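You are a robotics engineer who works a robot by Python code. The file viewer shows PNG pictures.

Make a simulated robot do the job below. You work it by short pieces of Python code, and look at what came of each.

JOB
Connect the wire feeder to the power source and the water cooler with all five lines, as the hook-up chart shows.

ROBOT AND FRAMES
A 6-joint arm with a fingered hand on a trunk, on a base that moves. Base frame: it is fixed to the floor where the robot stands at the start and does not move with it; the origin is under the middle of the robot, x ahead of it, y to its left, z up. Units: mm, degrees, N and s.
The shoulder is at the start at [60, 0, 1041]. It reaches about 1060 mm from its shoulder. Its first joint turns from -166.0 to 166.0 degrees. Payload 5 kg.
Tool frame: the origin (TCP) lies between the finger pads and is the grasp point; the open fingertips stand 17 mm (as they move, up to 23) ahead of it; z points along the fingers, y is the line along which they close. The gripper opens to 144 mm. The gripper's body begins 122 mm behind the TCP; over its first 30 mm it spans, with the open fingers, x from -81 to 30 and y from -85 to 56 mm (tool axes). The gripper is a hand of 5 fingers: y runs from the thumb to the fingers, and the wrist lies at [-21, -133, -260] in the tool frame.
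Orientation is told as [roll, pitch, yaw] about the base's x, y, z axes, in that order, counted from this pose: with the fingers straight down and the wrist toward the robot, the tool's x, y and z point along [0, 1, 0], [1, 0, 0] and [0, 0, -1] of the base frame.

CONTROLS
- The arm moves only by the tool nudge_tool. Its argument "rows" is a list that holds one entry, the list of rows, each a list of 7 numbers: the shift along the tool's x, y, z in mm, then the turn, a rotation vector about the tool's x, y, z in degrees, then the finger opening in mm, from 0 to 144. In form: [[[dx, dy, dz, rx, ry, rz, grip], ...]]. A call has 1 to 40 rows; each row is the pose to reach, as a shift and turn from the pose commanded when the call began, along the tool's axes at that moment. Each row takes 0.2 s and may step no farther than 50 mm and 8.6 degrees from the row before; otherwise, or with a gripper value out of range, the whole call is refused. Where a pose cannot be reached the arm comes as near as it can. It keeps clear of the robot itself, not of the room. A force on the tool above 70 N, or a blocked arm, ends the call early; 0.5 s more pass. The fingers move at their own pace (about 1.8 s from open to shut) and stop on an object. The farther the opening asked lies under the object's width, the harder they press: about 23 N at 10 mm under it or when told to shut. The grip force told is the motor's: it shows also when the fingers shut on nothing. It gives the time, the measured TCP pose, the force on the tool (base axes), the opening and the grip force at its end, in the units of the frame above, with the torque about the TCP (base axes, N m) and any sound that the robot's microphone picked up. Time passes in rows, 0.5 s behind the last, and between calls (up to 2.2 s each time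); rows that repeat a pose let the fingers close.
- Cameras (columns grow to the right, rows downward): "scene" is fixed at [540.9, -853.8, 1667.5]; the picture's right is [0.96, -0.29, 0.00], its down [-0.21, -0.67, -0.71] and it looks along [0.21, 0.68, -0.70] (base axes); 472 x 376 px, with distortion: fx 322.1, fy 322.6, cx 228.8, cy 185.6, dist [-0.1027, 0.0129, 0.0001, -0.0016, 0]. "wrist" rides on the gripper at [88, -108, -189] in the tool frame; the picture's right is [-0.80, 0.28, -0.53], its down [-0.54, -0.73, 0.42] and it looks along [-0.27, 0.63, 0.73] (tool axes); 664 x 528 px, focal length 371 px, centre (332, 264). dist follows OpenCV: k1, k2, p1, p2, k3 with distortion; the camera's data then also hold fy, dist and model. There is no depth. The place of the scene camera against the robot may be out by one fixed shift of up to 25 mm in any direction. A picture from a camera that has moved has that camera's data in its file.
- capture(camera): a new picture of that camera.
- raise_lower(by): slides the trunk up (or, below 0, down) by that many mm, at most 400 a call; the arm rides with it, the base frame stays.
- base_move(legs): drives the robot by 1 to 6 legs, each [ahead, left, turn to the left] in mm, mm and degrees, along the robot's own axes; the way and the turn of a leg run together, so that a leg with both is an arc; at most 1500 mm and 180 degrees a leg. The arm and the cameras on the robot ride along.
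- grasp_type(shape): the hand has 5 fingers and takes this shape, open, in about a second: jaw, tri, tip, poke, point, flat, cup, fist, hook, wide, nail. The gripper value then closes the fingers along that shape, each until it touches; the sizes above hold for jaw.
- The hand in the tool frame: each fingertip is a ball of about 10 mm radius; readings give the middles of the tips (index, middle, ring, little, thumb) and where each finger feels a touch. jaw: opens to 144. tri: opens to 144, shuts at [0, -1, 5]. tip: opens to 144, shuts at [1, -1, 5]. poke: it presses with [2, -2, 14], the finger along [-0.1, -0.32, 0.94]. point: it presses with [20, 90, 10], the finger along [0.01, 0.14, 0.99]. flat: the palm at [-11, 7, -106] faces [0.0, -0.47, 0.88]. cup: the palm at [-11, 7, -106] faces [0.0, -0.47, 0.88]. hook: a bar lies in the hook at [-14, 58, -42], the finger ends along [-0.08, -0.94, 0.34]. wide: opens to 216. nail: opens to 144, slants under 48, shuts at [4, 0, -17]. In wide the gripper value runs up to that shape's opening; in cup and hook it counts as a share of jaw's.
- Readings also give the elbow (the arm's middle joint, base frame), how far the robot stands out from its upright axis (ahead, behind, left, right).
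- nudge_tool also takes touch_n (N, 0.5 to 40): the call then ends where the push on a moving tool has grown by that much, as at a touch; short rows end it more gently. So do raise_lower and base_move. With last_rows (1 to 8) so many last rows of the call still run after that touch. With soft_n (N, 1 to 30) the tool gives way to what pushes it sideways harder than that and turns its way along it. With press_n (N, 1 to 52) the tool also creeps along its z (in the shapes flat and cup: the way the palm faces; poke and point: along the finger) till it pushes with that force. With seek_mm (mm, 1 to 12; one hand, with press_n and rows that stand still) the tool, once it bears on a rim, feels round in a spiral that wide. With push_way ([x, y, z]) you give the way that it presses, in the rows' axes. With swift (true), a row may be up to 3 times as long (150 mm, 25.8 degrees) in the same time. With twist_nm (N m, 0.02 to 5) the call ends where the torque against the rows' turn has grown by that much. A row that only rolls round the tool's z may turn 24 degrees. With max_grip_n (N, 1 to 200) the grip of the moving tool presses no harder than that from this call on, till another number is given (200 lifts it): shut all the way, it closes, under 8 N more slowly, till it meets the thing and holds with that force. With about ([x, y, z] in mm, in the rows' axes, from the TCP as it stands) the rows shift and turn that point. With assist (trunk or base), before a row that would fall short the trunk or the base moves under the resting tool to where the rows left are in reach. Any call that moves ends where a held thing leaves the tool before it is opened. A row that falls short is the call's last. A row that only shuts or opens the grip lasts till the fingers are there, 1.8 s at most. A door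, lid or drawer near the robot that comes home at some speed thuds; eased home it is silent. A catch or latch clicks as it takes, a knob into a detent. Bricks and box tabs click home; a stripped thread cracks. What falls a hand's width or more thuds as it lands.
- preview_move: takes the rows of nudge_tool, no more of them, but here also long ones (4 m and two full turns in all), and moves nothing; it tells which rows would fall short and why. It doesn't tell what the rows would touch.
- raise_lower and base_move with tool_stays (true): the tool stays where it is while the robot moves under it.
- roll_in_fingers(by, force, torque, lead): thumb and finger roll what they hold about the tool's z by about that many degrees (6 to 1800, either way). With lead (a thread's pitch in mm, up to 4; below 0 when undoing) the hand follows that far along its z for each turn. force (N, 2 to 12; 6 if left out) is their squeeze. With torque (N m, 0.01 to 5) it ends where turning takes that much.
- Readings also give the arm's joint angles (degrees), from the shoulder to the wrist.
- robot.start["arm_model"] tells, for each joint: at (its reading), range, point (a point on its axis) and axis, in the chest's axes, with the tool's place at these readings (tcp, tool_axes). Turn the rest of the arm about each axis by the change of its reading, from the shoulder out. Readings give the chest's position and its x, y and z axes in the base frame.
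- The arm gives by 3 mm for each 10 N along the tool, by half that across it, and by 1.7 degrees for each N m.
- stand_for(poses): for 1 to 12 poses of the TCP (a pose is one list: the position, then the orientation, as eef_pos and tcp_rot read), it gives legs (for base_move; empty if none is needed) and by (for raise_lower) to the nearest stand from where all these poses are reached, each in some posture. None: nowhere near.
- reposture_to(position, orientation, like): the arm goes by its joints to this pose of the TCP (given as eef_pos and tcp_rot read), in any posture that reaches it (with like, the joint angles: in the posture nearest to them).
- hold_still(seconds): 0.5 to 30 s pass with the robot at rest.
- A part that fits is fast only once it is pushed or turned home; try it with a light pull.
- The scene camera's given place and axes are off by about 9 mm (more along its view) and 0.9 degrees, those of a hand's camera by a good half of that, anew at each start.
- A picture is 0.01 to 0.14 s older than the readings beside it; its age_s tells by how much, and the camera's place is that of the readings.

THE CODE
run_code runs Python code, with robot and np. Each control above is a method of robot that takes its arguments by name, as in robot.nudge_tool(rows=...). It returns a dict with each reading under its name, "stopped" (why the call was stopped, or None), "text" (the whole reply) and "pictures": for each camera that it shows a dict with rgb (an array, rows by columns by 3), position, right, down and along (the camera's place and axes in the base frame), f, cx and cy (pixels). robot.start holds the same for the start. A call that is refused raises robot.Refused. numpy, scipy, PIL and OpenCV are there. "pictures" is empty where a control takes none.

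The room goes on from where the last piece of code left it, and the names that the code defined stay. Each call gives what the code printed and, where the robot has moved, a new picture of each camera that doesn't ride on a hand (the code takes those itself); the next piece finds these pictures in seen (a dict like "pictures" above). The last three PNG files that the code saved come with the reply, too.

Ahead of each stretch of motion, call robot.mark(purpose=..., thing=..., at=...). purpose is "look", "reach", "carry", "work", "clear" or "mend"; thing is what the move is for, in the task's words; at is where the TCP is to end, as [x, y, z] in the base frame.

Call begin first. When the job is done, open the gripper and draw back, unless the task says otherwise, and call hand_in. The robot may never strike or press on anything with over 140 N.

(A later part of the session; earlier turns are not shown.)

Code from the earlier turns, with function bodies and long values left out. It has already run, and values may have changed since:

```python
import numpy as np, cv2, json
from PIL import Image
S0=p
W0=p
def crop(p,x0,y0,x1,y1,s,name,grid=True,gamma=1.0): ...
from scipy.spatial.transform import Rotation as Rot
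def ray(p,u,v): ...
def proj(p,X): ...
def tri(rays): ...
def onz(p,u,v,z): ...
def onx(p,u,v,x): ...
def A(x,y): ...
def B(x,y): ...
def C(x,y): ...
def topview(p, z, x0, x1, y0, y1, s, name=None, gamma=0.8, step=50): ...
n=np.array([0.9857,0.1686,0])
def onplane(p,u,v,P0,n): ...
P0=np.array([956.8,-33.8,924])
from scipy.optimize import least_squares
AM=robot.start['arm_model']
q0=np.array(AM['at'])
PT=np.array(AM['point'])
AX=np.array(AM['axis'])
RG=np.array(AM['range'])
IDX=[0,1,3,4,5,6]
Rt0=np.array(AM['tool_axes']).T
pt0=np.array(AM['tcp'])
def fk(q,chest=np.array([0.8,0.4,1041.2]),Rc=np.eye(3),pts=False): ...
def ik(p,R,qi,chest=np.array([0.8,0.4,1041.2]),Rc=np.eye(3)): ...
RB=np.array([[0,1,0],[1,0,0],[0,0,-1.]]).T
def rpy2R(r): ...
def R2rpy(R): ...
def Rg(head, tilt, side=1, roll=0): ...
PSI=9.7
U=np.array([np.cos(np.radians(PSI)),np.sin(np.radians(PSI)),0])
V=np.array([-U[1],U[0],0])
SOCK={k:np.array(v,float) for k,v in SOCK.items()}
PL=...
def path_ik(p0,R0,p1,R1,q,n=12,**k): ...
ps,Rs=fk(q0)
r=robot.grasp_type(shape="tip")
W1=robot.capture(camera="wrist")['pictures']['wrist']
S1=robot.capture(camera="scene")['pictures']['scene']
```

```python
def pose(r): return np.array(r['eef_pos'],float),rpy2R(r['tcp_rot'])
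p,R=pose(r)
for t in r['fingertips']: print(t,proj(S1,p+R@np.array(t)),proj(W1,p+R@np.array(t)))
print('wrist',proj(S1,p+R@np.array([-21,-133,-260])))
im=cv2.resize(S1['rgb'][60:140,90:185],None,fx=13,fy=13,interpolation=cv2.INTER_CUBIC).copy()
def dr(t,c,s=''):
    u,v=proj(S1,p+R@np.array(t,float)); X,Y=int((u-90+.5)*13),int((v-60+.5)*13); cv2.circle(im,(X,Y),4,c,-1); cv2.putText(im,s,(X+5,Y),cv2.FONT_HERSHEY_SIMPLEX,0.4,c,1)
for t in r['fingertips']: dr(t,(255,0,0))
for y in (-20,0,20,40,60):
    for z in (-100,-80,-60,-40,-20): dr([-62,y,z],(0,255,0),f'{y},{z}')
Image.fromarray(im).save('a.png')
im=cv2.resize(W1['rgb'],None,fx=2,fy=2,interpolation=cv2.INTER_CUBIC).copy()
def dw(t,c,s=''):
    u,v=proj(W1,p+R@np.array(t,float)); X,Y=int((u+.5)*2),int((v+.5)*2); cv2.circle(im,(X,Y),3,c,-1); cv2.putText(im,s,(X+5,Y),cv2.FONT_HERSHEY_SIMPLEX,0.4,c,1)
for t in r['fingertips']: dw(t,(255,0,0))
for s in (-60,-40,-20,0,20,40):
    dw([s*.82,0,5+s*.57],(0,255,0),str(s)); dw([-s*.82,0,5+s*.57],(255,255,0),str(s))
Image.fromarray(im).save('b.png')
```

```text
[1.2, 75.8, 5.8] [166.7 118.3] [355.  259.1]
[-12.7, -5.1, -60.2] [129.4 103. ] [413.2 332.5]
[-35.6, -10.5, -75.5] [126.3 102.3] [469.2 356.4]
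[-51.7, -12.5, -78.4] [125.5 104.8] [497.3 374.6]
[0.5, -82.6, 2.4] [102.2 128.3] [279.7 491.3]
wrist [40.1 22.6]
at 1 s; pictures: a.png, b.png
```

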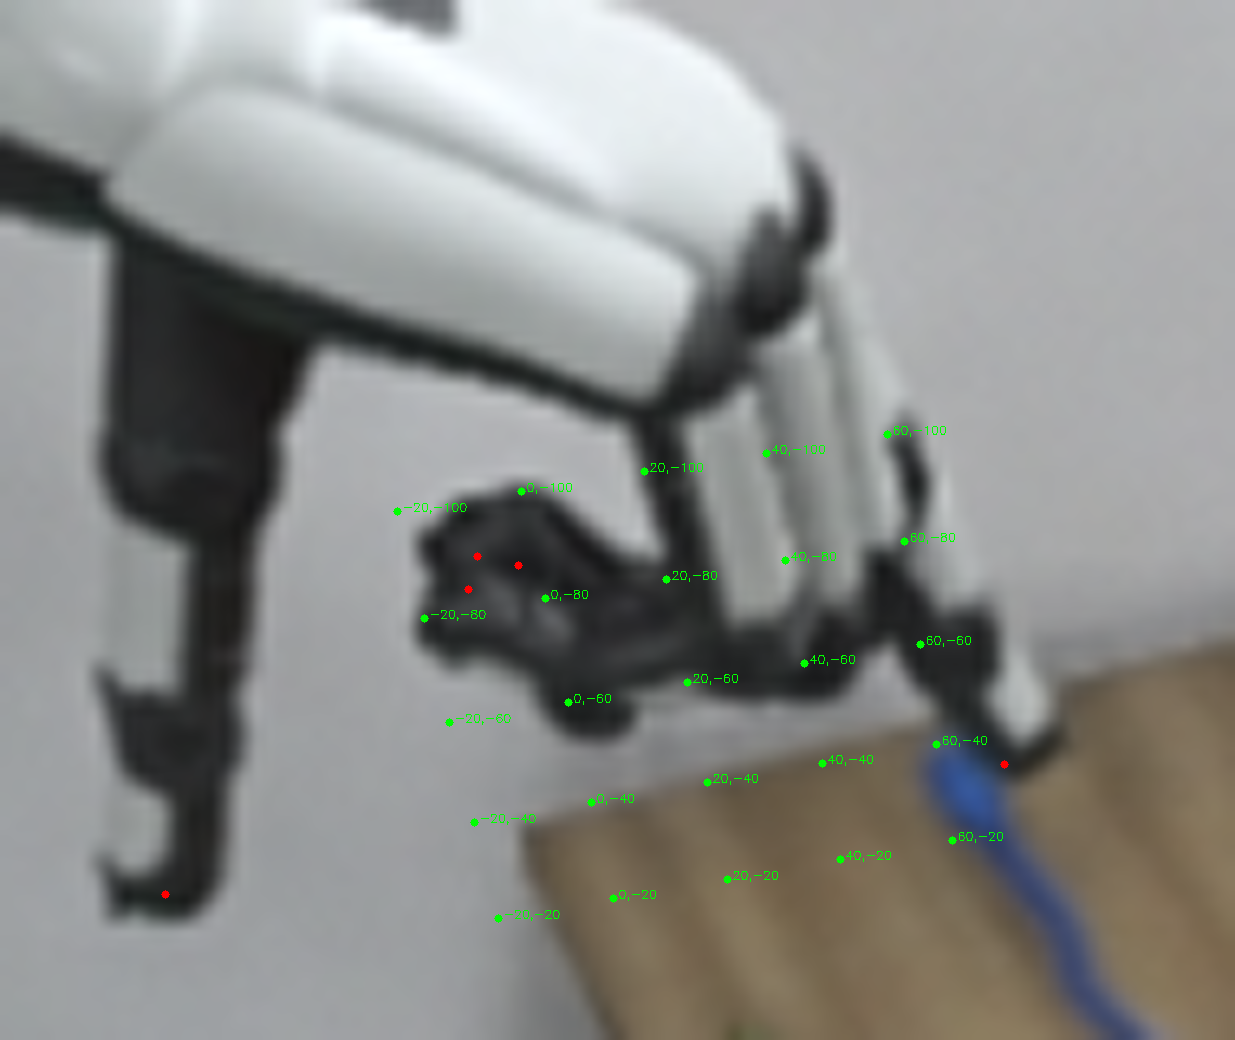

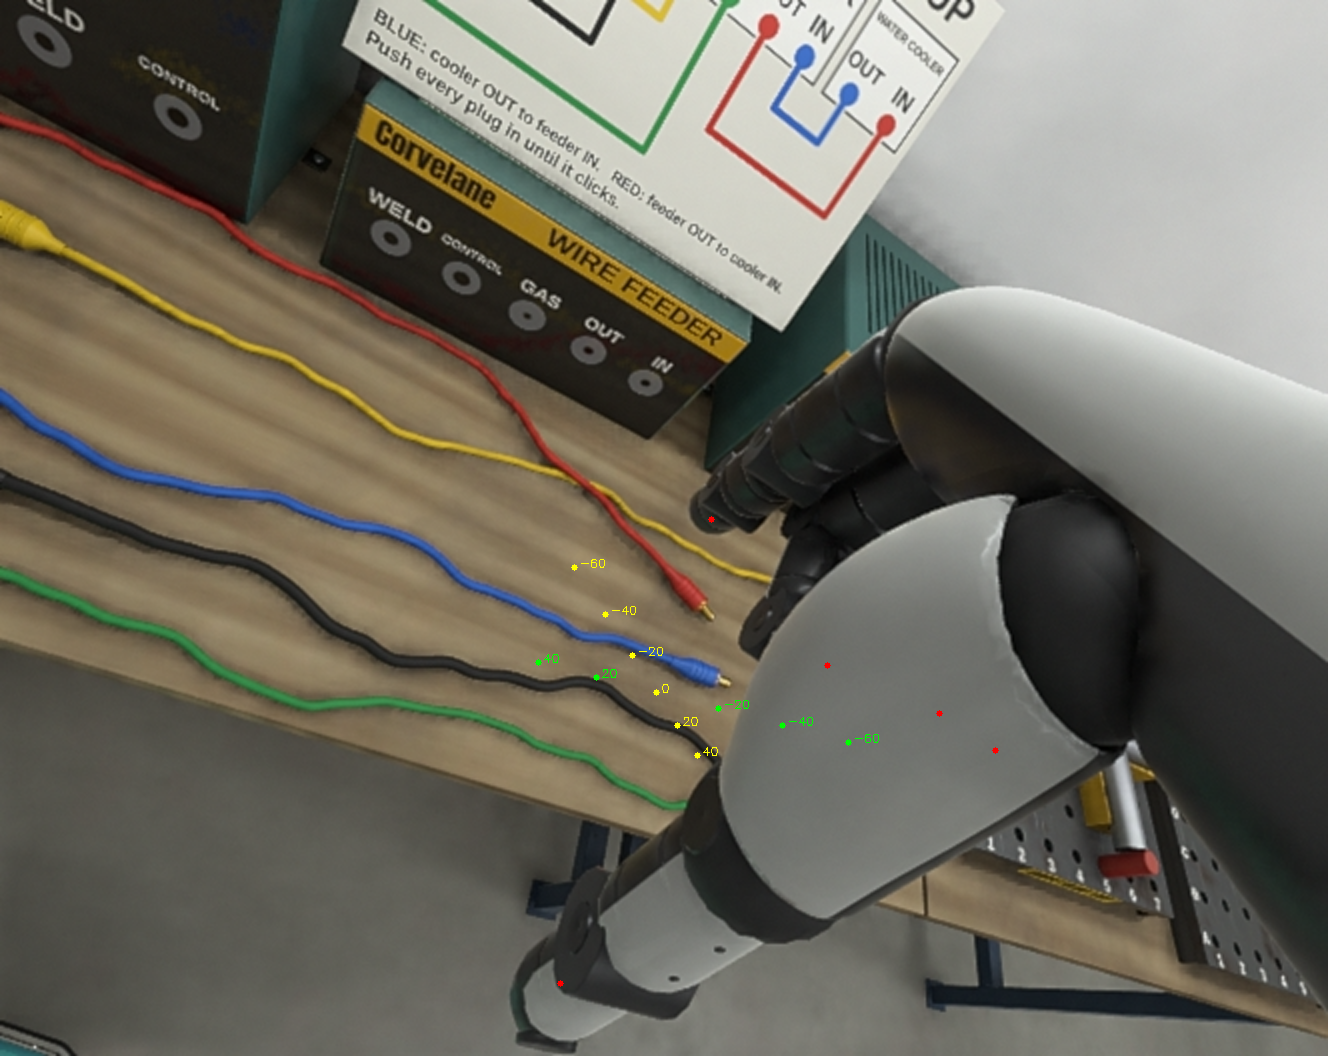

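```python
def uv(P): P=np.array(P,float); return np.array([P@U,P@V,P[2]])
def xyz(u,v,z): return u*U+v*V+np.array([0,0,z])
for nm,px,z in [('wall floor',(115,250),0),('wall floor2',(160,236),0),('tableFL',(130,123.5),850),('tableFR',(259,372),850),('tableBR',(438,264),850),('PS TL',(209,56.5),1081),('PS TR',(241.5,84),1081),('PS TBL',(255,48),1081),('cooler TL',(325.5,165),1081)]:
    P=onz(S0,*px,z); print(nm,P,uv(P))
for k,v in SOCK.items(): print(k,uv(v))
for k,v in PL.items(): print(k,uv(v[0]))
def stand(u,v,h=PSI,dz=0):
    c=xyz(u,v,1041.2+dz); return dict(chest=c,Rc=Rot.from_euler('z',h,degrees=True).as_matrix())
def tcp_for(P,R): return np.array(P,float)-R@np.array([0,0,5.])
def ikseed(p,R,seed,st):
    return ik(p,R,seed,**st)
st=stand(150,-150)
seedL=np.array([-10,40,0,90,70,30,-60.]); seedI=np.array([-10,47,0,68,-75,51,130.])
for uu,vv in [(120,-170),(160,-170),(190,-170)]:
    st=stand(uu,vv); print('stand',uu,vv,st['chest'])
    for k,(p,h) in PL.items():
        R=Rg(h,30,1); q,e=ik(tcp_for(p,R),R,seedL if k[-1]=='L' else np.array([0,50,0,60,-20,110,160.]),**st); print(' ',k,q,round(e,1))
    for k in ['psGAS','fWELD','fIN','cOUT','cIN']:
        R=Rg(PSI,30,1); q,e=ik(tcp_for(SOCK[k]-18*U,R),R,seedI,**st); print(' ',k,q,round(e,1))
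```

```text
wall floor [195.9 429.6   0. ] [265.5 390.4   0. ]
wall floor2 [483.3 456.8  -0. ] [553.3 368.8  -0. ]
tableFL [472.8 459.8 850. ] [543.5 373.5 850. ]
tableFR [ 671.  -672.1  850. ] [ 548.2 -775.6  850. ]
tableBR [1293.1 -569.8  850. ] [1178.6 -779.5  850. ]
PS TL [ 875.   534.1 1081. ] [ 952.5  379.  1081. ]
PS TR [ 928.7  238.1 1081. ] [ 955.6   78.3 1081. ]
PS TBL [1109.7  569.5 1081. ] [1189.8  374.4 1081. ]
cooler TL [1000.3 -285.  1081. ] [ 938.  -449.5 1081. ]
psGAS [937.5 294.3 924. ]
psWELD [937.4 201.9 924. ]
psCTRL [936.9 109.7 924. ]
fWELD [937.  -63.1 924. ]
fCTRL [ 936.6 -129.1  924. ]
fGAS [ 937.1 -194.5  924. ]
fOUT [ 937.2 -260.6  924. ]
fIN [ 937.1 -325.7  924. ]
cOUT [ 937.5 -518.4  924. ]
cIN [ 937.5 -618.8  924. ]
redL [886.1 305.1 861. ]
yelL [817.4 164.6 864. ]
bluL [687.7 313.6 861. ]
blkL [630.9 100.1 864. ]
grnL [572.8 176.  861. ]
redR [ 770.  -451.2  861. ]
yelR [ 834.2 -627.5  864. ]
bluR [ 696.2 -479.2  861. ]
blkR [ 627.1 -693.6  864. ]
grnR [ 576.1 -617.9  861. ]
stand 120 -170 [ 146.9 -147.4 1041.2]
  redL [-26.7  49.6   0.   68.8  31.3  23.8  -9.8] 0.0
  yelL [-22.7  28.    0.  105.3  75.4   2.7 -35.1] 0.0
  bluL [-43.5  25.    0.  110.6  88.4 -12.2 -28.2] 0.0
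  blkL [ -20.4    4.5    0.   139.4  129.5   15.5 -103.7] 0.0
  grnL [-38.5   2.7   0.  142.2  30.7 -14.1  26. ] 0.0
  redR [ 14.1  71.6   0.   28.1 -94.7 164.  121.7] 32.2
  yelR [ 20.9  80.5   0.   11.8 -89.8 133.7 111.8] 56.1
  bluR [ 13.6  48.6   0.   70.7 -71.4 116.8 144.5] 0.0
  blkR [ 32.8  53.5   0.   61.5 -75.6 108.6 134. ] 0.0
  grnR [ 29.2  39.    0.   87.4 -70.5  97.9 147.4] 0.0
  psGAS [-45.4  76.8   0.   11.8 -83.1 112.6 104.5] 55.3
  fWELD [-22.2  38.7   0.   78.1 -73.1  75.5 125.8] 0.0
  fIN [  2.2  31.5   0.   89.8 -71.1  51.2 122.8] 0.0
  cOUT [ 20.1  37.3   0.   80.4 -61.3  38.6 107.2] 0.0
  cIN [ 28.2  44.3   0.   68.6 -50.7  36.2  91.9] 0.0
stand 160 -170 [ 186.4 -140.6 1041.2]
  redL [-28.3  43.8   0.   79.1  38.9  18.9 -14.3] 0.0
  yelL [ -24.5   23.4    0.   112.6  154.9    2.8 -113.4] 0.0
  bluL [-46.8  21.5   0.  116.   83.6 -15.1 -19.3] 0.0
  blkL [ -23.    -0.7    0.   145.6  139.4   15.1 -111.4] 0.0
  grnL [-43.4  -1.5   0.  147.   44.2 -16.3  17.4] 1.0
  redR [ 15.1  68.4   0.   34.6 -94.2 164.  122.4] 7.6
  yelR [ 22.   80.5   0.   11.8 -93.6 138.8 107.3] 29.3
  bluR [ 14.5  42.3   0.   81.6 -68.4 110.5 149.7] 0.0
  blkR [ 34.6  47.4   0.   72.3 -73.5 102.2 138.9] 0.0
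  grnR [ 31.2  34.2   0.   95.5 -69.9  93.3 150.4] 0.0
  psGAS [-47.5  76.5   0.   11.8 -86.2 118.9 102.2] 35.7
  fWELD [-23.7  33.    0.   87.5 -73.8  74.  130.4] 0.0
  fIN [  2.3  25.8   0.   98.8 -73.4  49.2 127.3] 0.0
  cOUT [ 21.4  31.6   0.   89.7 -64.5  35.  112.3] 0.0
  cIN [ 29.9  38.3   0.   78.7 -53.1  31.5  96.6] 0.0
stand 190 -170 [ 215.9 -135.6 1041.2]
  redL [-29.6  39.9   0.   85.9  45.5  15.6 -18.7] 0.0
  yelL [-26.   20.    0.  117.8   2.8  -4.6  43.4] 0.0
  bluL [-49.6  19.1   0.  119.8  82.6 -17.5 -14.9] 0.0
  blkL [ -25.2   -3.4    0.   147.   136.7   11.7 -105.7] 14.0
  grnL [-47.8  -3.2   0.  147.   66.  -16.   -1.5] 17.1
  redR [ 15.8  62.1   0.   46.4 -81.7 150.7 135.7] 0.0
  yelR [ 23.   80.6   0.   11.8 -96.7 142.7 103.7] 9.3
  bluR [ 15.2  38.1   0.   88.9 -66.9 106.4 152.9] 0.0
  blkR [ 36.2  43.5   0.   79.2 -72.5  98.  141.8] 0.0
  grnR [ 32.8  30.9   0.  101.1 -69.8  90.1 152.3] 0.0
  psGAS [-49.1  76.3   0.   11.8 -88.8 123.8 100.2] 21.6
  fWELD [-24.9  28.9   0.   93.8 -74.2  73.3 133.4] 0.0
  fIN [  2.5  21.6   0.  105.  -75.2  47.9 130.4] 0.0
  cOUT [ 22.5  27.5   0.   96.  -67.   32.7 115.8] 0.0
  cIN [ 31.3  34.3   0.   85.4 -55.1  28.3  99.8] 0.0
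at 1 s; pictures: none, as the robot has not moved
```

```python
def handpts(w=30):
    h=w/2+10
    return np.array([[0,-h,4,10],[2,-h-8,-20,11],[3,-h-18,-50,13],[5,-58,-100,28],[1,h,6,10],[3,h+9,-15,10],[8,max(50,h+20),-45,11],[12,45,-100,14],
    [-15,46,-38,11],[-14,15,-32,11],[-39,42,-53,11],[-38,12,-52,10],[-62,33,-67,11],[-57,8,-68,10],[-20,25,-135,33],[-55,20,-125,27],[-20,-20,-165,42],[-21,-70,-177,45],[-21,-105,-223,50],[-21,-133,-260,65],[88,-108,-189,25]],float)
BOX={'table':([545,-1600,800],[1180,375,850]),'feeder':([937,-374,850],[1180,-15,1031]),'PS':([937,50,850],[1180,365,1082]),'cooler':([937,-689,850],[1180,-452,1082]),'wall':([-1000,375,0],[1300,500,2500]),'fixture':([600,-1300,850],[900,-800,960])}
CH0=np.array([973,-408,1034.]); CHd=np.array([np.sin(np.radians(27)),0,np.cos(np.radians(27))])
MUV=np.stack([U,V,[0,0,1]])
def clearance(P,rad):
    Q=P@MUV.T; out={}
    for k,(lo,hi) in BOX.items():
        d=np.maximum(np.maximum(np.array(lo)-Q,Q-np.array(hi)),0); dd=np.linalg.norm(d,axis=1)-rad; i=dd.argmin(); out[k]=(dd[i],i)
    D=Q-CH0; s=np.clip(D@CHd,0,300); t=np.clip(D[:,1],0,428); dd=np.linalg.norm(D-np.outer(s,CHd)-np.outer(t,[0,1,0]),axis=1)-rad; i=dd.argmin(); out['chart']=(dd[i],i)
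    return out
def clr(p,R,w=30,q=None,st=None,skip_tips=True):
    H=handpts(w); P=p+H[:,:3]@R.T; rad=H[:,3].copy()
    if skip_tips: rad[[0,4]]=-50
    if q is not None:
        J=fk(q,pts=True,**st)[2]
        for a,b,rr in [(J[1],J[2],60),(J[2],J[3],60),(J[3],J[4],52)]:
            P=np.r_[P,a+np.outer(np.linspace(0,1,6),b-a)]; rad=np.r_[rad,[rr]*6]
    c=clearance(P,rad); k=min(c,key=lambda k:c[k][0]); return round(float(c[k][0]),0),k,int(c[k][1])
# roll sign: positive = top of the hand goes to the right (seen along the pin)
def allik(p,R,st,n=14):
    sols=[];rng=np.random.default_rng(0)
    for s in [[0,30,0,90,a,b,c] for a in(-90,0,90) for b in (-60,60) for c in (-120,0,120)]:
        q,e=ik(p,R,np.array(s,float),**st)
        if e<0.5 and not any(np.abs(q-x).max()<2 for x in sols): sols.append(q)
    return sols
for uu,vv,dz in [(130,-170,-100),(150,-170,0)]:
    st=stand(uu,vv,dz=dz); print('stand',uu,vv,dz)
    T=[('redL',PL['redL'][0],Rg(100,30,1,-12)),('yelL',PL['yelL'][0],Rg(92,30,1)),('bluL',PL['bluL'][0],Rg(95,30,1)),('blkL',PL['blkL'][0],Rg(100,30,1)),('grnL',PL['grnL'][0],Rg(97,30,1)),
    ('yelR',PL['yelR'][0],Rg(-80,45,-1)),('redR',PL['redR'][0],Rg(-105,45,-1)),('bluR',PL['bluR'][0],Rg(-80,30,1)),('blkR',PL['blkR'][0],Rg(-82,30,1)),('grnR',PL['grnR'][0],Rg(-80,30,1))]
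    for k,s,t,ro in [('fOUT',1,30,0),('psCTRL',1,30,10),('psWELD',1,30,25),('psGAS',1,30,35),('fCTRL',-1,45,0),('fCTRL',-1,45,-25),('cIN',-1,45,-30),('cIN',-1,45,-60),('cOUT',1,30,0),('fWELD',1,30,0)]:
        T.append((f'{k} {s} {ro}',SOCK[k]-18*U,Rg(PSI,t,s,ro)))
    for k,P,R in T:
        p=tcp_for(P,R); S=allik(p,R,st); print(' ',k,clr(p,R),[np.round(q[IDX]).astype(int).tolist() for q in S if q[1]<85 and abs(q[0])<90])
```

```text
stand 130 -170 -100
  redL (1.0, 'PS', 6) [[-32, 35, 84, -28, 6, 62], [-32, 35, 84, 155, -6, -115]]
  yelL (23.0, 'table', 5) [[-23, 18, 104, 6, 14, 29]]
  bluL (20.0, 'table', 5) [[-44, 15, 108, -49, 18, 94], [-44, 15, 108, 140, -18, -77]]
  blkL (23.0, 'table', 5) [[-21, -10, 136, -126, -14, 169], [-21, -10, 136, 47, 14, -18]]
  grnL (20.0, 'table', 5) [[-40, -12, 139, -45, 11, 89], [-40, -12, 139, 141, -11, -86]]
  yelR (16.0, 'table', 5) [[29, 29, 90, -65, 15, 6], [29, 29, 90, 122, -15, -166]]
  redR (13.0, 'table', 5) [[7, 22, 101, -86, 58, 32], [7, 22, 101, 125, -58, -117]]
  bluR (20.0, 'table', 5) [[14, 41, 70, -79, 129, 132]]
  blkR (23.0, 'table', 5) [[33, 46, 60, -81, 118, 123]]
  grnR (20.0, 'table', 5) [[30, 30, 86, -75, 108, 136]]
  fOUT 1 0 (15.0, 'feeder', 5) [[-4, 24, 86, -68, 65, 111], [-4, 24, 86, 148, -65, -33]]
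  psCTRL 1 10 (16.0, 'PS', 5) [[-33, 45, 51, -68, 97, 111]]
  psWELD 1 25 (15.0, 'PS', 5) [[-35, 49, 41, -55, 94, 115]]
  psGAS 1 35 (15.0, 'PS', 5) []
  fCTRL -1 0 (14.0, 'feeder', 12) [[9, 23, 91, -101, -58, 44], [9, 23, 91, 48, 58, -167]]
  fCTRL -1 -25 (14.0, 'feeder', 12) [[-1, 20, 89, -139, -44, 60], [-1, 20, 89, 18, 44, -143]]
  cIN -1 -30 (14.0, 'cooler', 12) [[40, 57, 30, -119, -91, 48]]
  cIN -1 -60 (14.0, 'cooler', 12) [[31, 37, 66, -156, -48, 30]]
  cOUT 1 0 (15.0, 'cooler', 5) [[20, 31, 76, -53, 47, 92], [20, 31, 76, 151, -47, -64]]
  fWELD 1 0 (15.0, 'feeder', 5) [[-23, 32, 74, -73, 84, 114], [-23, 32, 74, 156, -84, -17]]
stand 150 -170 0
  redL (1.0, 'PS', 6) [[-33, 41, 90, -157, 9, -169], [-33, 41, 90, 27, -9, 16]]
  yelL (23.0, 'table', 5) [[-24, 25, 111, -41, -2, 84], [-24, 25, 111, 138, 2, -97]]
  bluL (20.0, 'table', 5) [[-46, 22, 115, -103, 14, 152], [-46, 22, 115, 84, -14, -21]]
  blkL (23.0, 'table', 5) [[-22, 1, 144, -36, -15, 78], [-22, 1, 144, 137, 15, -109]]
  grnL (20.0, 'table', 5) [[-42, -1, 146, -148, 16, -168], [-42, -1, 146, 40, -16, 20]]
  yelR (16.0, 'table', 5) [[30, 35, 97, -125, 14, 67], [30, 35, 97, 62, -14, -106]]
  redR (13.0, 'table', 5) [[8, 29, 108, -97, 54, 51], [8, 29, 108, 112, -54, -101]]
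  bluR (20.0, 'table', 5) [[14, 44, 79, -69, 112, 149]]
  blkR (23.0, 'table', 5) [[34, 49, 70, -74, 104, 138]]
  grnR (20.0, 'table', 5) [[31, 35, 94, -70, 94, 150]]
  fOUT 1 0 (15.0, 'feeder', 5) [[-4, 27, 96, -74, 55, 128], [-4, 27, 96, 136, -55, -22]]
  psCTRL 1 10 (16.0, 'PS', 5) [[-34, 44, 67, -65, 83, 127], [-34, 44, 67, 163, -83, -5]]
  psWELD 1 25 (15.0, 'PS', 5) [[-36, 46, 60, -51, 77, 130]]
  psGAS 1 35 (15.0, 'PS', 5) [[-39, 53, 48, -43, 76, 132]]
  fCTRL -1 0 (14.0, 'feeder', 12) [[10, 26, 100, -91, -53, 25]]
  fCTRL -1 -25 (14.0, 'feeder', 12) [[-1, 22, 101, -130, -31, 41], [-1, 22, 101, 34, 31, -154]]
  cIN -1 -30 (14.0, 'cooler', 12) [[41, 52, 53, -121, -74, 30], [41, 52, 53, 18, 74, 169]]
  cIN -1 -60 (14.0, 'cooler', 12) [[32, 39, 78, -154, -33, 18]]
  cOUT 1 0 (15.0, 'cooler', 5) [[21, 33, 87, -64, 36, 111], [21, 33, 87, 135, -36, -51]]
  fWELD 1 0 (15.0, 'feeder', 5) [[-23, 34, 85, -74, 74, 129], [-23, 34, 85, 148, -74, -9]]
at 1 s; pictures: none, as the robot has not moved
```

```python
def Rk(h,t,s,ro): return Rg(h,t,s,ro)
# generalized orientation: (yaw of tool x heading, signed tilt, roll about tool-x heading)
def Ro(hx,t,ro=0):
    return Rg(hx,t,1,ro)      # side -1 == Rg(h+180,-t,1,-ro)
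def seqtest(st,verbose=False):
    up=np.array([0,0,1.])
    K=[]
    def pick(k,o): 
        P=np.array(PL[k][0],float); K.extend([(k+'^',P+90*up,o),(k,P,o),(k+'^',P+70*up,o)])
    def ins(k,o):
        P=SOCK[k]-18*U; K.extend([(k+'-',P-60*U,o),(k,P,o),(k+'-',P-50*U+50*up,o)])
    pick('redL',(100,30,-12)); ins('fOUT',(PSI,30,0))
    pick('yelL',(92,30,0)); ins('psCTRL',(PSI,30,10))
    pick('yelR',(100,-45,0)); ins('fCTRL',(PSI+180,-45,35))
    pick('redR',(75,-45,0)); ins('cIN',(PSI+180,-45,45))
    pick('bluR',(100,-45,0)); ins('cOUT',(PSI+180,-45,40))
    pick('bluL',(95,30,0)); ins('fIN',(PSI,30,0))
    pick('blkL',(100,30,0)); ins('psWELD',(PSI,30,25))
    pick('blkR',(-82,30,0)); ins('fWELD',(PSI,30,0))
    pick('grnR',(-80,30,0)); ins('fGAS',(PSI,30,0))
    pick('grnL',(97,30,0)); ins('psGAS',(PSI,30,35))
    q=q0.copy(); P0=st['chest']+st['Rc']@pt0; o0=np.array([90+PSI,0,0.]); worst=0;mn=999;E=0
    for nm,P,o in K:
        o=np.array(o,float); n=max(2,int(max(np.linalg.norm(P-P0)/45,np.abs(o-o0).max()/8))); ms=0;m5=999;e1=0
        for s in np.linspace(0,1,n+1)[1:]:
            R=Ro(*(o0+(o-o0)*s)); qn,e=ik(tcp_for(P0+(P-P0)*s,R),R,q,**st); ms=max(ms,np.abs(qn-q).max()); q=qn; m5=min(m5,abs(q[5])); e1=max(e1,e)
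        if verbose and nm[-1] not in '^-' or (verbose and (ms>25 or e1>1)): print('  ',nm,np.round(q[IDX]).astype(int),'step',round(ms),'q5min',round(m5),'err',round(e1),clr(tcp_for(P,R),R,30,q,st))
        worst=max(worst,ms);mn=min(mn,m5);E=max(E,e1); P0=P;o0=o
    return round(worst),round(mn),round(E)
print(seqtest(stand(195,-170,dz=-150),True))
```

```text
redL [-35  23  94 -42  10  77] step 17 q5min 10 err 0 (1.0, 'PS', 6)
   fOUT [ -5  12  95 -67  67 109] step 6 q5min 67 err 0 (15.0, 'feeder', 5)
   yelL [-26   6 112  -6  19  41] step 7 q5min 19 err 0 (23.0, 'table', 5)
   psCTRL [-36  32  64 -69  99 113] step 7 q5min 98 err 0 (16.0, 'PS', 5)
   yelR [ 33  18  99 -50  13 -10] step 17 q5min 13 err 0 (16.0, 'table', 5)
   fCTRL [  -6    8   97   -2   46 -130] step 6 q5min 45 err 0 (14.0, 'feeder', 12)
   redR [  8   9 111 -84  58  28] step 8 q5min 58 err 0 (13.0, 'table', 5)
   cIN- [  37   22   79    1   59 -172] step 20 q5min 35 err 57 (48.0, 'table', 5)
   cIN [  35   31   66    0   63 -172] step 7 q5min 61 err 51 (14.0, 'cooler', 12)
   cIN- [  36   23   72   -2   66 -172] step 4 q5min 65 err 55 (64.0, 'cooler', 12)
   bluR^ [ 24 -17 125 -49  27 -16] step 31 q5min 26 err 23 (103.0, 'table', 5)
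   bluR [ 24 -12 133 -80  18  22] step 23 q5min 18 err 0 (13.0, 'table', 5)
   cOUT- [  32   14   88    6   60 -172] step 30 q5min 22 err 37 (51.0, 'table', 5)
   cOUT [  30   23   77    6   63 -172] step 6 q5min 61 err 31 (19.0, 'cooler', 13)
   cOUT- [  32   15   81    3   67 -172] step 4 q5min 65 err 33 (66.0, 'cooler', 12)
   bluL [-50   5 113 -49  27  92] step 11 q5min 27 err 0 (20.0, 'table', 5)
   fIN [  2  12  96 -64  61 105] step 6 q5min 60 err 0 (15.0, 'feeder', 5)
   blkL [-26 -25 141  13  22  16] step 8 q5min 22 err 0 (23.0, 'table', 5)
   psWELD [-38  36  56 -55  95 118] step 8 q5min 92 err 0 (15.0, 'PS', 5)
   blkR [ 36  34  73 -80 114 123] step 8 q5min 114 err 0 (23.0, 'table', 5)
   fWELD [-25  20  84 -74  88 113] step 6 q5min 88 err 0 (15.0, 'feeder', 5)
   grnR [ 33  19  95 -76 107 133] step 8 q5min 107 err 0 (20.0, 'table', 5)
   fGAS [-12  14  93 -70  74 111] step 6 q5min 74 err 0 (15.0, 'feeder', 5)
   grnL [-49 -25 142 -42  26  83] step 11 q5min 26 err 0 (20.0, 'table', 5)
   psGAS [-41  44  43 -48  95 122] step 10 q5min 91 err 0 (15.0, 'PS', 5)
(31, 10, 57)
at 1 s; pictures: none, as the robot has not moved
```

```python
LOG=[]
def snap(tag,scene=False):
    r=robot.capture(camera="wrist"); w=r['pictures']['wrist']; w['tag']=tag; w['r']=LAST; LOG.append(w); return w
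def show(r):
    global LAST; LAST=r
    print({k:r.get(k) for k in ['stopped','eef_pos','tcp_rot','ft_force','moment','grip_width','grasp_force','joint angles']})
    std=set(robot.start.keys())|{'pictures'}
    ex={k:v for k,v in r.items() if k not in std}
    if ex: print('   extra',ex)
LAST=r; W0['r']=robot.start; W0['tag']='start'; W1['r']=r; W1['tag']='tip'; LOG+= [W1]
robot.mark(purpose="reach",thing="red line, left plug",at=[740,-281,1050])
r=robot.base_move(legs=[[222,-135,0]]); show(r); print(r['text']); W2=snap('base')
r=robot.raise_lower(by=-180); show(r); print(r['text']); W3=snap('trunk')
crop(W2,0,0,664,528,2,'a.png',gamma=0.8); crop(W3,0,0,664,528,2,'b.png',gamma=0.8)
```

```text
{'stopped': None, 'eef_pos': [735.5, -278.4, 1230.0], 'tcp_rot': [0.0, 0.0, -0.2], 'ft_force': [0.7, 0.7, 0.8], 'moment': [0.01, -0.01, -0.02], 'grip_width': 140.2, 'grasp_force': 0.1, 'joint angles': [27.3, -12.0, 0.0, 94.0, -4.0, 77.0, -51.7]}
time_s: 3.0
eef_pos: [735.5, -278.4, 1230.0]
tcp_rot: [0.0, 0.0, -0.2]
ft_force: [0.7, 0.7, 0.8]
moment: [0.01, -0.01, -0.02]
grip_width: 140.2
grasp_force: 0.1
shape: tip
fingertips: [[1.2, 75.8, 5.8], [-13.0, -5.8, -67.0], [-34.6, -11.0, -78.8], [-50.8, -11.6, -87.5], [0.5, -82.6, 2.4]]
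joint angles: [27.3, -12.0, 0.0, 94.0, -4.0, 77.0, -51.7]
elbow: [248.2, -113.2, 1395.3]
trunk travel left (down, up): [-450.0, 140.0]
robot x, y, heading: [217.7, -133.1, -0.1]
stands out: [608.0, 319.0, 319.0, 319.0]
chest position: [217.6, -130.3, 1041.0]
chest axes: [[1.0, -0.0031, -0.0005], [0.0031, 1.0, 0.0], [0.0005, 0.0, 1.0]]
{'stopped': None, 'eef_pos': [735.6, -280.1, 1050.7], 'tcp_rot': [0.0, -0.1, -0.2], 'ft_force': [-0.2, 0.3, -0.2], 'moment': [-0.02, 0.05, 0.0], 'grip_width': 140.2, 'grasp_force': 0.0, 'joint angles': [27.3, -12.0, 0.0, 94.0, -4.0, 77.0, -51.7]}
time_s: 5.7
eef_pos: [735.6, -280.1, 1050.7]
tcp_rot: [0.0, -0.1, -0.2]
ft_force: [-0.2, 0.3, -0.2]
moment: [-0.02, 0.05, 0.0]
grip_width: 140.2
grasp_force: 0.0
shape: tip
fingertips: [[1.2, 75.8, 5.8], [-13.0, -5.8, -67.0], [-34.6, -11.0, -78.8], [-50.8, -11.6, -87.5], [0.5, -82.6, 2.4]]
joint angles: [27.3, -12.0, 0.0, 94.0, -4.0, 77.0, -51.7]
elbow: [246.1, -115.0, 1216.0]
trunk travel left (down, up): [-270.0, 320.0]
robot x, y, heading: [217.8, -133.1, -0.1]
stands out: [608.0, 319.0, 319.0, 319.0]
chest position: [217.9, -132.2, 861.9]
chest axes: [[1.0, -0.0031, -0.0004], [0.0031, 1.0, -0.0001], [0.0004, 0.0001, 1.0]]
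at 6 s; pictures: scene, a.png, b.png
```

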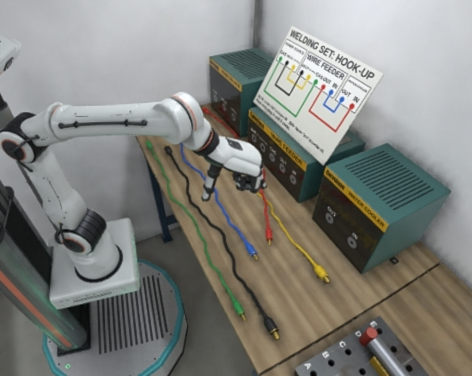

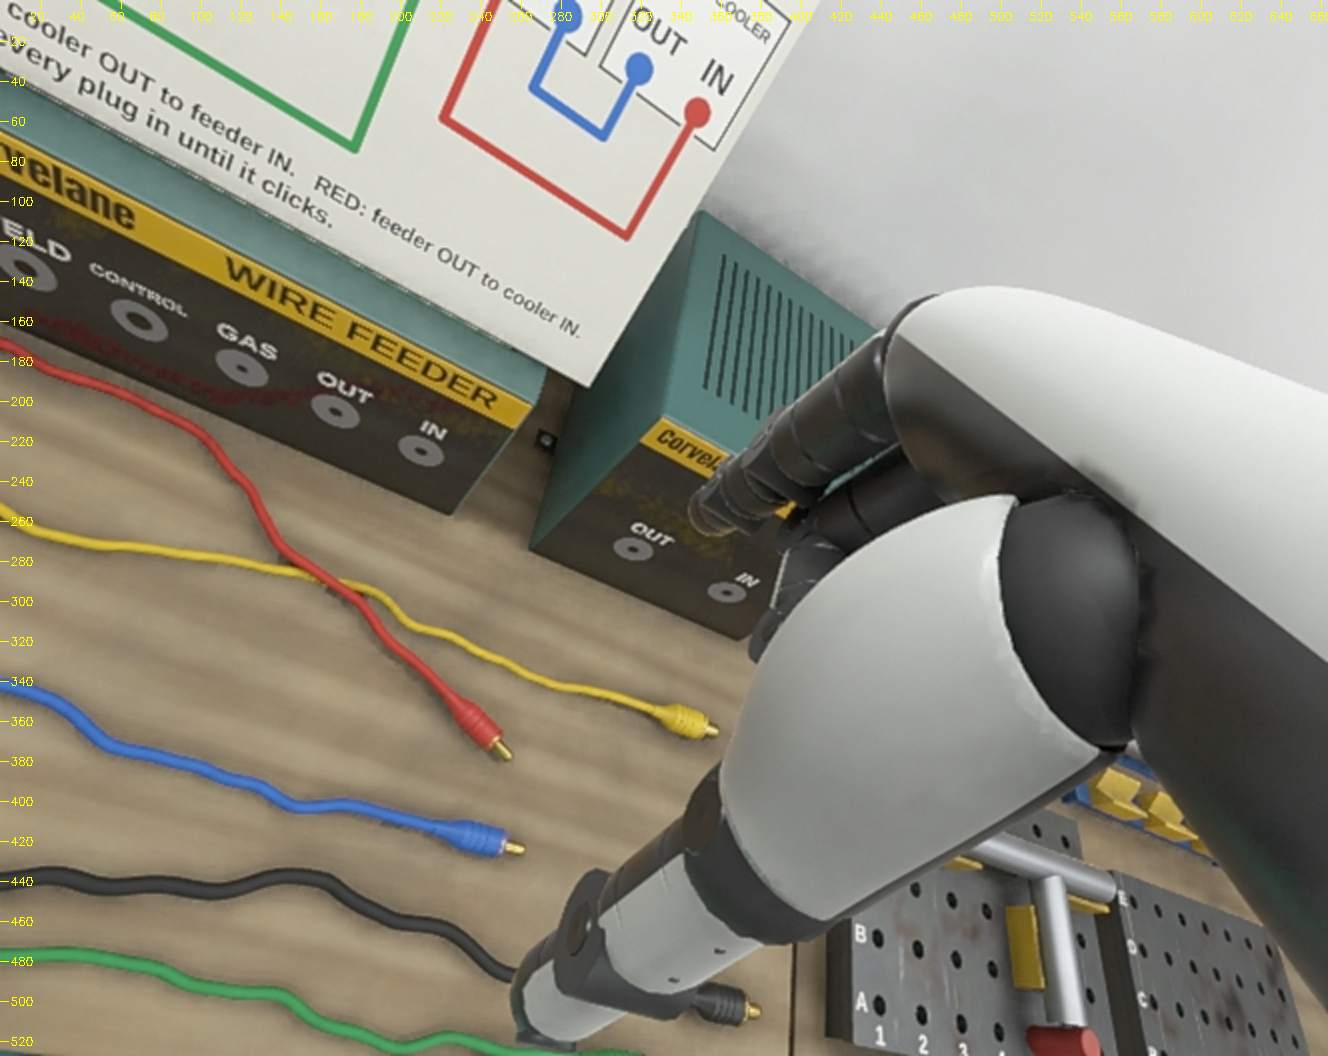

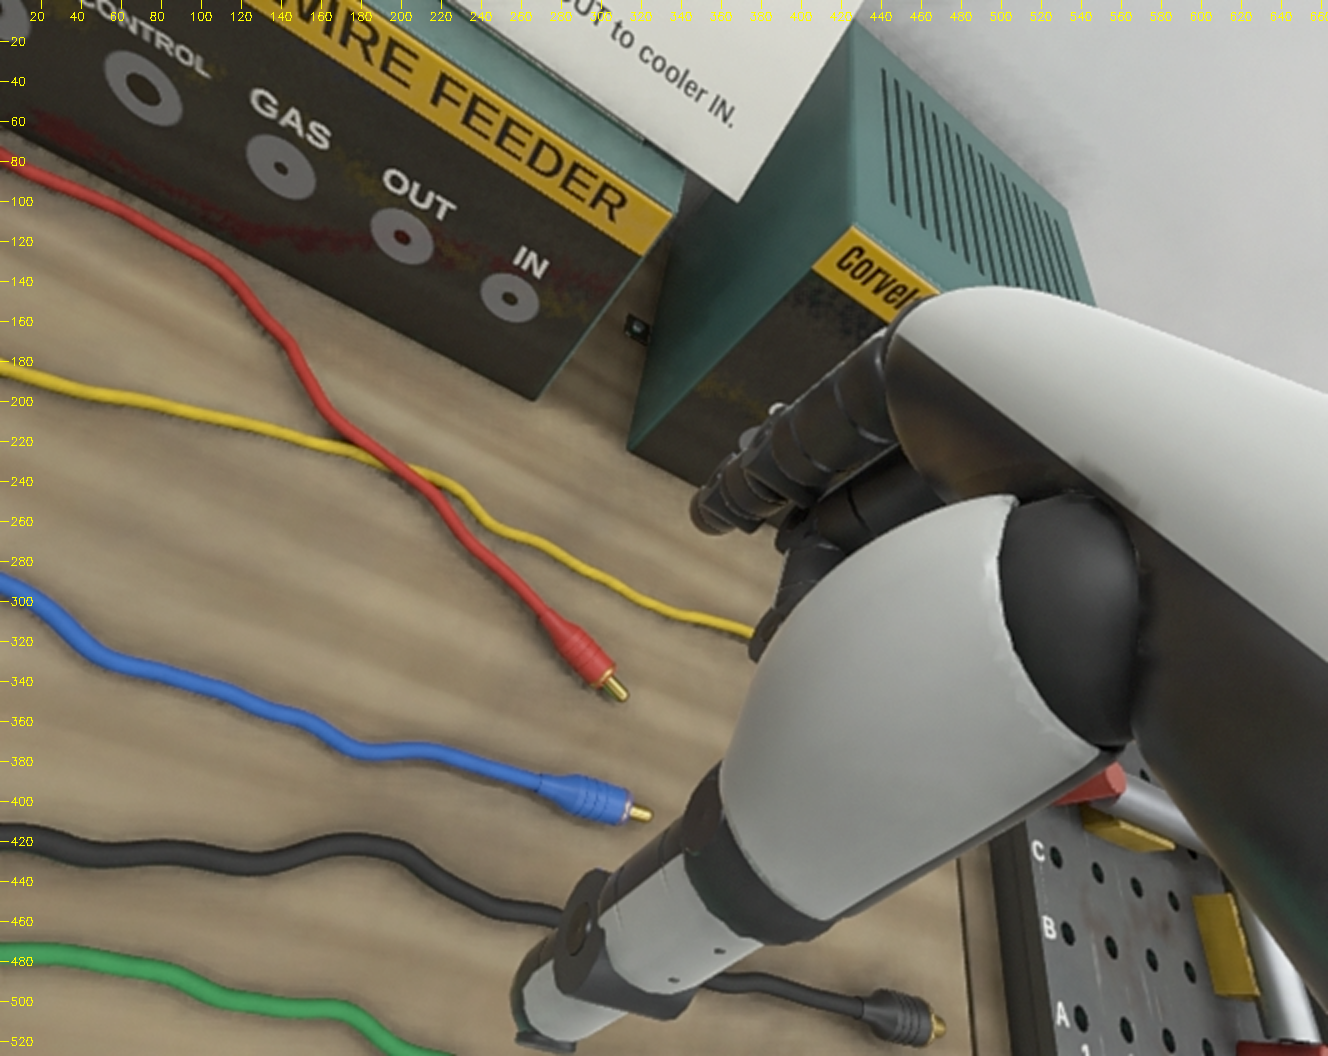

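```python
from scipy.ndimage import map_coordinates, gaussian_filter
def panelview(w,C,half=30,s=6):
    a=np.arange(-half,half+1e-6,1/s); AA,BB=np.meshgrid(a,a)
    P=C-np.outer(AA.ravel(),V)-np.outer(BB.ravel(),[0,0,1.])
    m=proj(w,P).reshape(AA.shape+(2,)).astype(np.float32)
    return cv2.remap(w['rgb'],m[...,0],m[...,1],cv2.INTER_CUBIC)
def ring(w,C,R0=17.,search=12):
    # returns pixel of ring centre, radius, rms, inlier share
    g=w['rgb'].astype(float).min(2); H,Wd=g.shape
    ang=np.linspace(0,2*np.pi,72,endpoint=False); D=np.outer(np.cos(ang),V)+np.outer(np.sin(ang),[0,0,1.])
    def samp(P):
        m=proj(w,P.reshape(-1,3)); return map_coordinates(g,[m[:,1],m[:,0]],order=1,cval=np.nan).reshape(P.shape[:-1])
    best=None
    for a in np.arange(-search,search+.1,1.5):
        for b in np.arange(-search,search+.1,1.5):
            c=C+a*V+np.array([0,0,b]); sc=np.nansum(np.clip(samp(c+D*(R0-2.5))-samp(c+D*(R0+2.5)),-30,40))
            if best is None or sc>best[0]: best=(sc,c)
    c=best[1];R=R0
    for it in range(3):
        rr=np.arange(R-4,R+4.01,0.2); I=samp(c+D[:,None,:]*rr[None,:,None]); pts=[]
        for i in range(len(ang)):
            x=I[i]
            if np.isnan(x).any(): continue
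            hi,lo=x[:6].mean(),x[-6:].mean()
            if hi-lo<20: continue
            k=np.argmax(x<(hi+lo)/2)
            if k==0: continue
            e=rr[k-1]+0.2*(x[k-1]-(hi+lo)/2)/(x[k-1]-x[k]); pts.append([e*np.cos(ang[i]),e*np.sin(ang[i])])
        if len(pts)<20: return None
        pts=np.array(pts); s=least_squares(lambda x:np.linalg.norm(pts-x[:2],axis=1)-x[2],[0,0,R],loss='cauchy',f_scale=0.3)
        c=c+s.x[0]*V+np.array([0,0,s.x[1]]);R=s.x[2]
    return dict(px=proj(w,c),C=c,R=R,rms=float(np.median(np.abs(s.fun))),n=int((np.abs(s.fun)<0.7).sum()))
def rings(w,names=None,pr=True):
    out={}
    for k in names or SOCK:
        if (SOCK[k]-w['position'])@w['along']<50: continue
        u,v=proj(w,SOCK[k])
        if not(8<u<w['rgb'].shape[1]-8 and 8<v<w['rgb'].shape[0]-8): continue
        x=ring(w,SOCK[k])
        if x and x['n']>=36:
            out[k]=x
            if pr: print(' ',w.get('tag'),k,x['px'],uv(x['C']),'R %.2f rms %.2f n %d'%(x['R'],x['rms'],x['n']))
    w['rings']=out; return out
for w in LOG: rings(w)
def cur(): return pose(LAST)
def curstand(): return dict(chest=np.array(LAST['chest position']),Rc=np.array(LAST['chest axes']).T)
PIN=np.array([0,0,5.])
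def R2o(R):
    # inverse of Ro
    def f(o): return Rot.from_matrix(Ro(*o)@R.T).as_rotvec()
    s=least_squares(f,OCUR); return s.x
OCUR=np.array([90.,0,0])
def plan(wps,vmax=45,amax=7.5,blend=0.35,ramp=3):
    """wps: list of (pinch point, (heading,tilt,roll), opening). Smooth rows from the present pose."""
    p,R=cur(); o=R2o(R); g0=GRIP
    K=[np.r_[p+R@PIN,o,g0]]+[np.r_[np.array(P,float),np.array(oo,float),g] for P,oo,g in wps]; K=np.array(K)
    # corner blending with quadratic Beziers
    pts=[K[0]]
    for i in range(1,len(K)-1):
        a=K[i]+(K[i-1]-K[i])*blend; b=K[i]+(K[i+1]-K[i])*blend
        pts+=list(pts[-1]+np.outer(np.linspace(0,1,30)[1:],a-pts[-1]))
        pts+=[(1-s)**2*a+2*s*(1-s)*K[i]+s*s*b for s in np.linspace(0,1,20)[1:]]
    pts+=list(pts[-1]+np.outer(np.linspace(0,1,30)[1:],K[-1]-pts[-1])); pts=np.array(pts)
    Rs=Rot.from_matrix([Ro(*x[3:6]) for x in pts])
    d=np.maximum(np.linalg.norm(np.diff(pts[:,:3],axis=0),axis=1)/vmax,np.degrees((Rs[1:]*Rs[:-1].inv()).magnitude())/amax)
    d=np.maximum(d,np.abs(np.diff(pts[:,6]))/25)+1e-9
    S=np.r_[0,np.cumsum(d)]; L=S[-1]
    n=1
    while True:
        wv=np.minimum(1,np.minimum(np.arange(1,n+1),np.arange(n,0,-1))/ramp)
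        if wv.sum()>=L: break
        n+=1
    ss=np.cumsum(wv)/wv.sum()*L
    X=np.stack([np.interp(ss,S,pts[:,j]) for j in range(7)],1)
    return [(x[:3]-Ro(*x[3:6])@PIN,Ro(*x[3:6]),x[6],x[3:6]) for x in X]
def check(T,pr=True):
    st=curstand(); q=np.array(LAST['joint angles']); ms=0;E=0;m5=999;cm=(999,)
    for p,R,g,o in T:
        qn,e=ik(p,R,q,**st); ms=max(ms,np.abs(qn-q).max()); q=qn;E=max(E,e);m5=min(m5,abs(q[5])); c=clr(p,R,g,q,st); cm=min(cm,c)
    if pr: print('rows',len(T),'maxstep',round(ms),'err',round(E,1),'q5min',round(m5),'clear',cm,'qend',np.round(q[IDX]))
    return ms,E,cm
def torows(T):
    p0,R0=cur(); return [[*map(float,R0.T@(p-p0)),*map(float,np.degrees(Rot.from_matrix(R0.T@R).as_rotvec())),float(np.clip(g,0,144))] for p,R,g,o in T]
def run(T,**kw):
    global GRIP,OCUR
    assert len(T)<=40
    r=robot.nudge_tool(rows=[torows(T)],**kw); GRIP=T[-1][2]; OCUR=np.array(T[-1][3]); show(r)
    p,R=cur(); print('   pinch uv',uv(p+R@PIN),'o',R2o(R),'aim',uv(T[-1][0]+T[-1][1]@PIN),T[-1][3]); return r
GRIP=140
T=plan([(xyz(800,200,1000),(100,25,-8),60)]); check(T)
print(robot.preview_move(rows=[torows(T)])['text'])
```

```text
tip psWELD [22.  20.5] [937.4 201.6 921.7] R 17.59 rms 0.10 n 72
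  tip psCTRL [88.6 58.2] [936.9 109.4 922.8] R 17.59 rms 0.14 n 72
  tip fWELD [195.  118.7] [937.  -63.2 923.8] R 17.50 rms 0.14 n 72
  tip fCTRL [230.3 138.7] [ 936.6 -129.1  924.5] R 17.47 rms 0.15 n 72
  tip fGAS [263.2 157.4] [ 937.1 -194.8  924.5] R 17.54 rms 0.13 n 72
  tip fOUT [293.8 174.7] [ 937.2 -260.5  924.9] R 17.53 rms 0.14 n 72
  tip fIN [322.3 191. ] [ 937.1 -325.9  925.2] R 17.50 rms 0.15 n 72
  base fWELD [ 12.2 133.6] [937.  -58.9 918.2] R 17.81 rms 0.12 n 51
  base fCTRL [ 69.3 160. ] [ 936.6 -126.3  919.4] R 17.68 rms 0.18 n 72
  base fGAS [120.7 183.8] [ 937.1 -192.7  919.6] R 17.70 rms 0.14 n 72
  base fOUT [167.4 205.4] [ 937.2 -259.2  920.2] R 17.64 rms 0.13 n 72
  base fIN [210.1 225.2] [ 937.1 -325.5  921.1] R 17.63 rms 0.18 n 71
  base cOUT [316.2 274.2] [ 937.5 -518.2  923. ] R 17.51 rms 0.17 n 72
  base cIN [362.9 295.8] [ 937.5 -618.9  924.1] R 17.55 rms 0.14 n 71
  trunk fCTRL [71.5 44.4] [ 936.6 -127.7  921.8] R 17.62 rms 0.10 n 72
  trunk fGAS [140.2  83.6] [ 937.1 -194.3  921.8] R 17.67 rms 0.08 n 72
  trunk fOUT [200.7 118.1] [ 937.2 -261.   922.1] R 17.63 rms 0.10 n 72
  trunk fIN [254.5 148.8] [ 937.1 -327.6  922.6] R 17.58 rms 0.09 n 72
rows 16 maxstep 7 err 0.0 q5min 39 clear (73.0, 'PS', 6) qend [-42.   1.  95. -19.  39.  34.]
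every row is in reach
fingertips at the last pose, as now bent (base frame): [[828.0, 347.0, 1009.0], [748.0, 289.0, 1058.0], [746.0, 263.0, 1059.0], [749.0, 246.0, 1059.0], [673.0, 318.0, 990.0]]
at 6 s; pictures: scene
```

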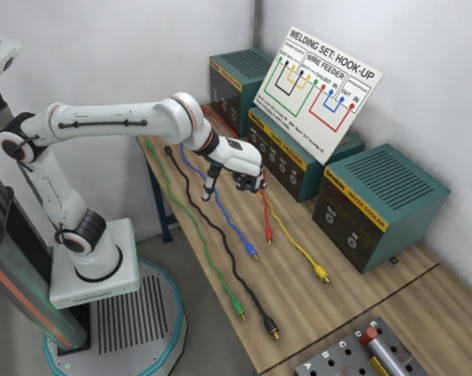

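```python
T=plan([(xyz(825,250,965),(101,30,-12),44)]); check(T)
robot.mark(purpose="reach",thing="red line, left plug",at=T[-1][0].tolist())
r=run(T); print(r['fingertips']); W4=snap('preRedL'); rings(W4)
crop(W4,0,0,664,528,2,'a.png',gamma=0.8)
```

```text
rows 17 maxstep 7 err 0.0 q5min 23 clear (60.0, 'PS', 6) qend [-44.   6.  97. -16.  23.  42.]
{'stopped': None, 'eef_pos': [770.0, 386.1, 967.4], 'tcp_rot': [30.0, -11.7, 11.1], 'ft_force': [0.6, 0.3, 0.7], 'moment': [0.03, 0.03, -0.01], 'grip_width': 44.5, 'grasp_force': 0.0, 'joint angles': [-44.0, 6.3, 0.0, 97.2, -15.7, 23.7, 41.5]}
   extra {"joints allow a turn about the tool's z of": [90.0, 0.0]}
   pinch uv [824.9 253.4 963.2] o [101.1  30.  -11.7] aim [825. 250. 965.] [101.  30. -12.]
[[0.6, 31.6, 5.2], [-11.7, -5.2, -67.3], [-34.6, -10.0, -78.8], [-51.7, -10.4, -88.1], [-0.2, -32.6, 4.5]]
  preRedL psGAS [327.2 275.9] [937.5 283.3 919.9] R 18.25 rms 0.06 n 50
at 10 s; pictures: scene, a.png
```

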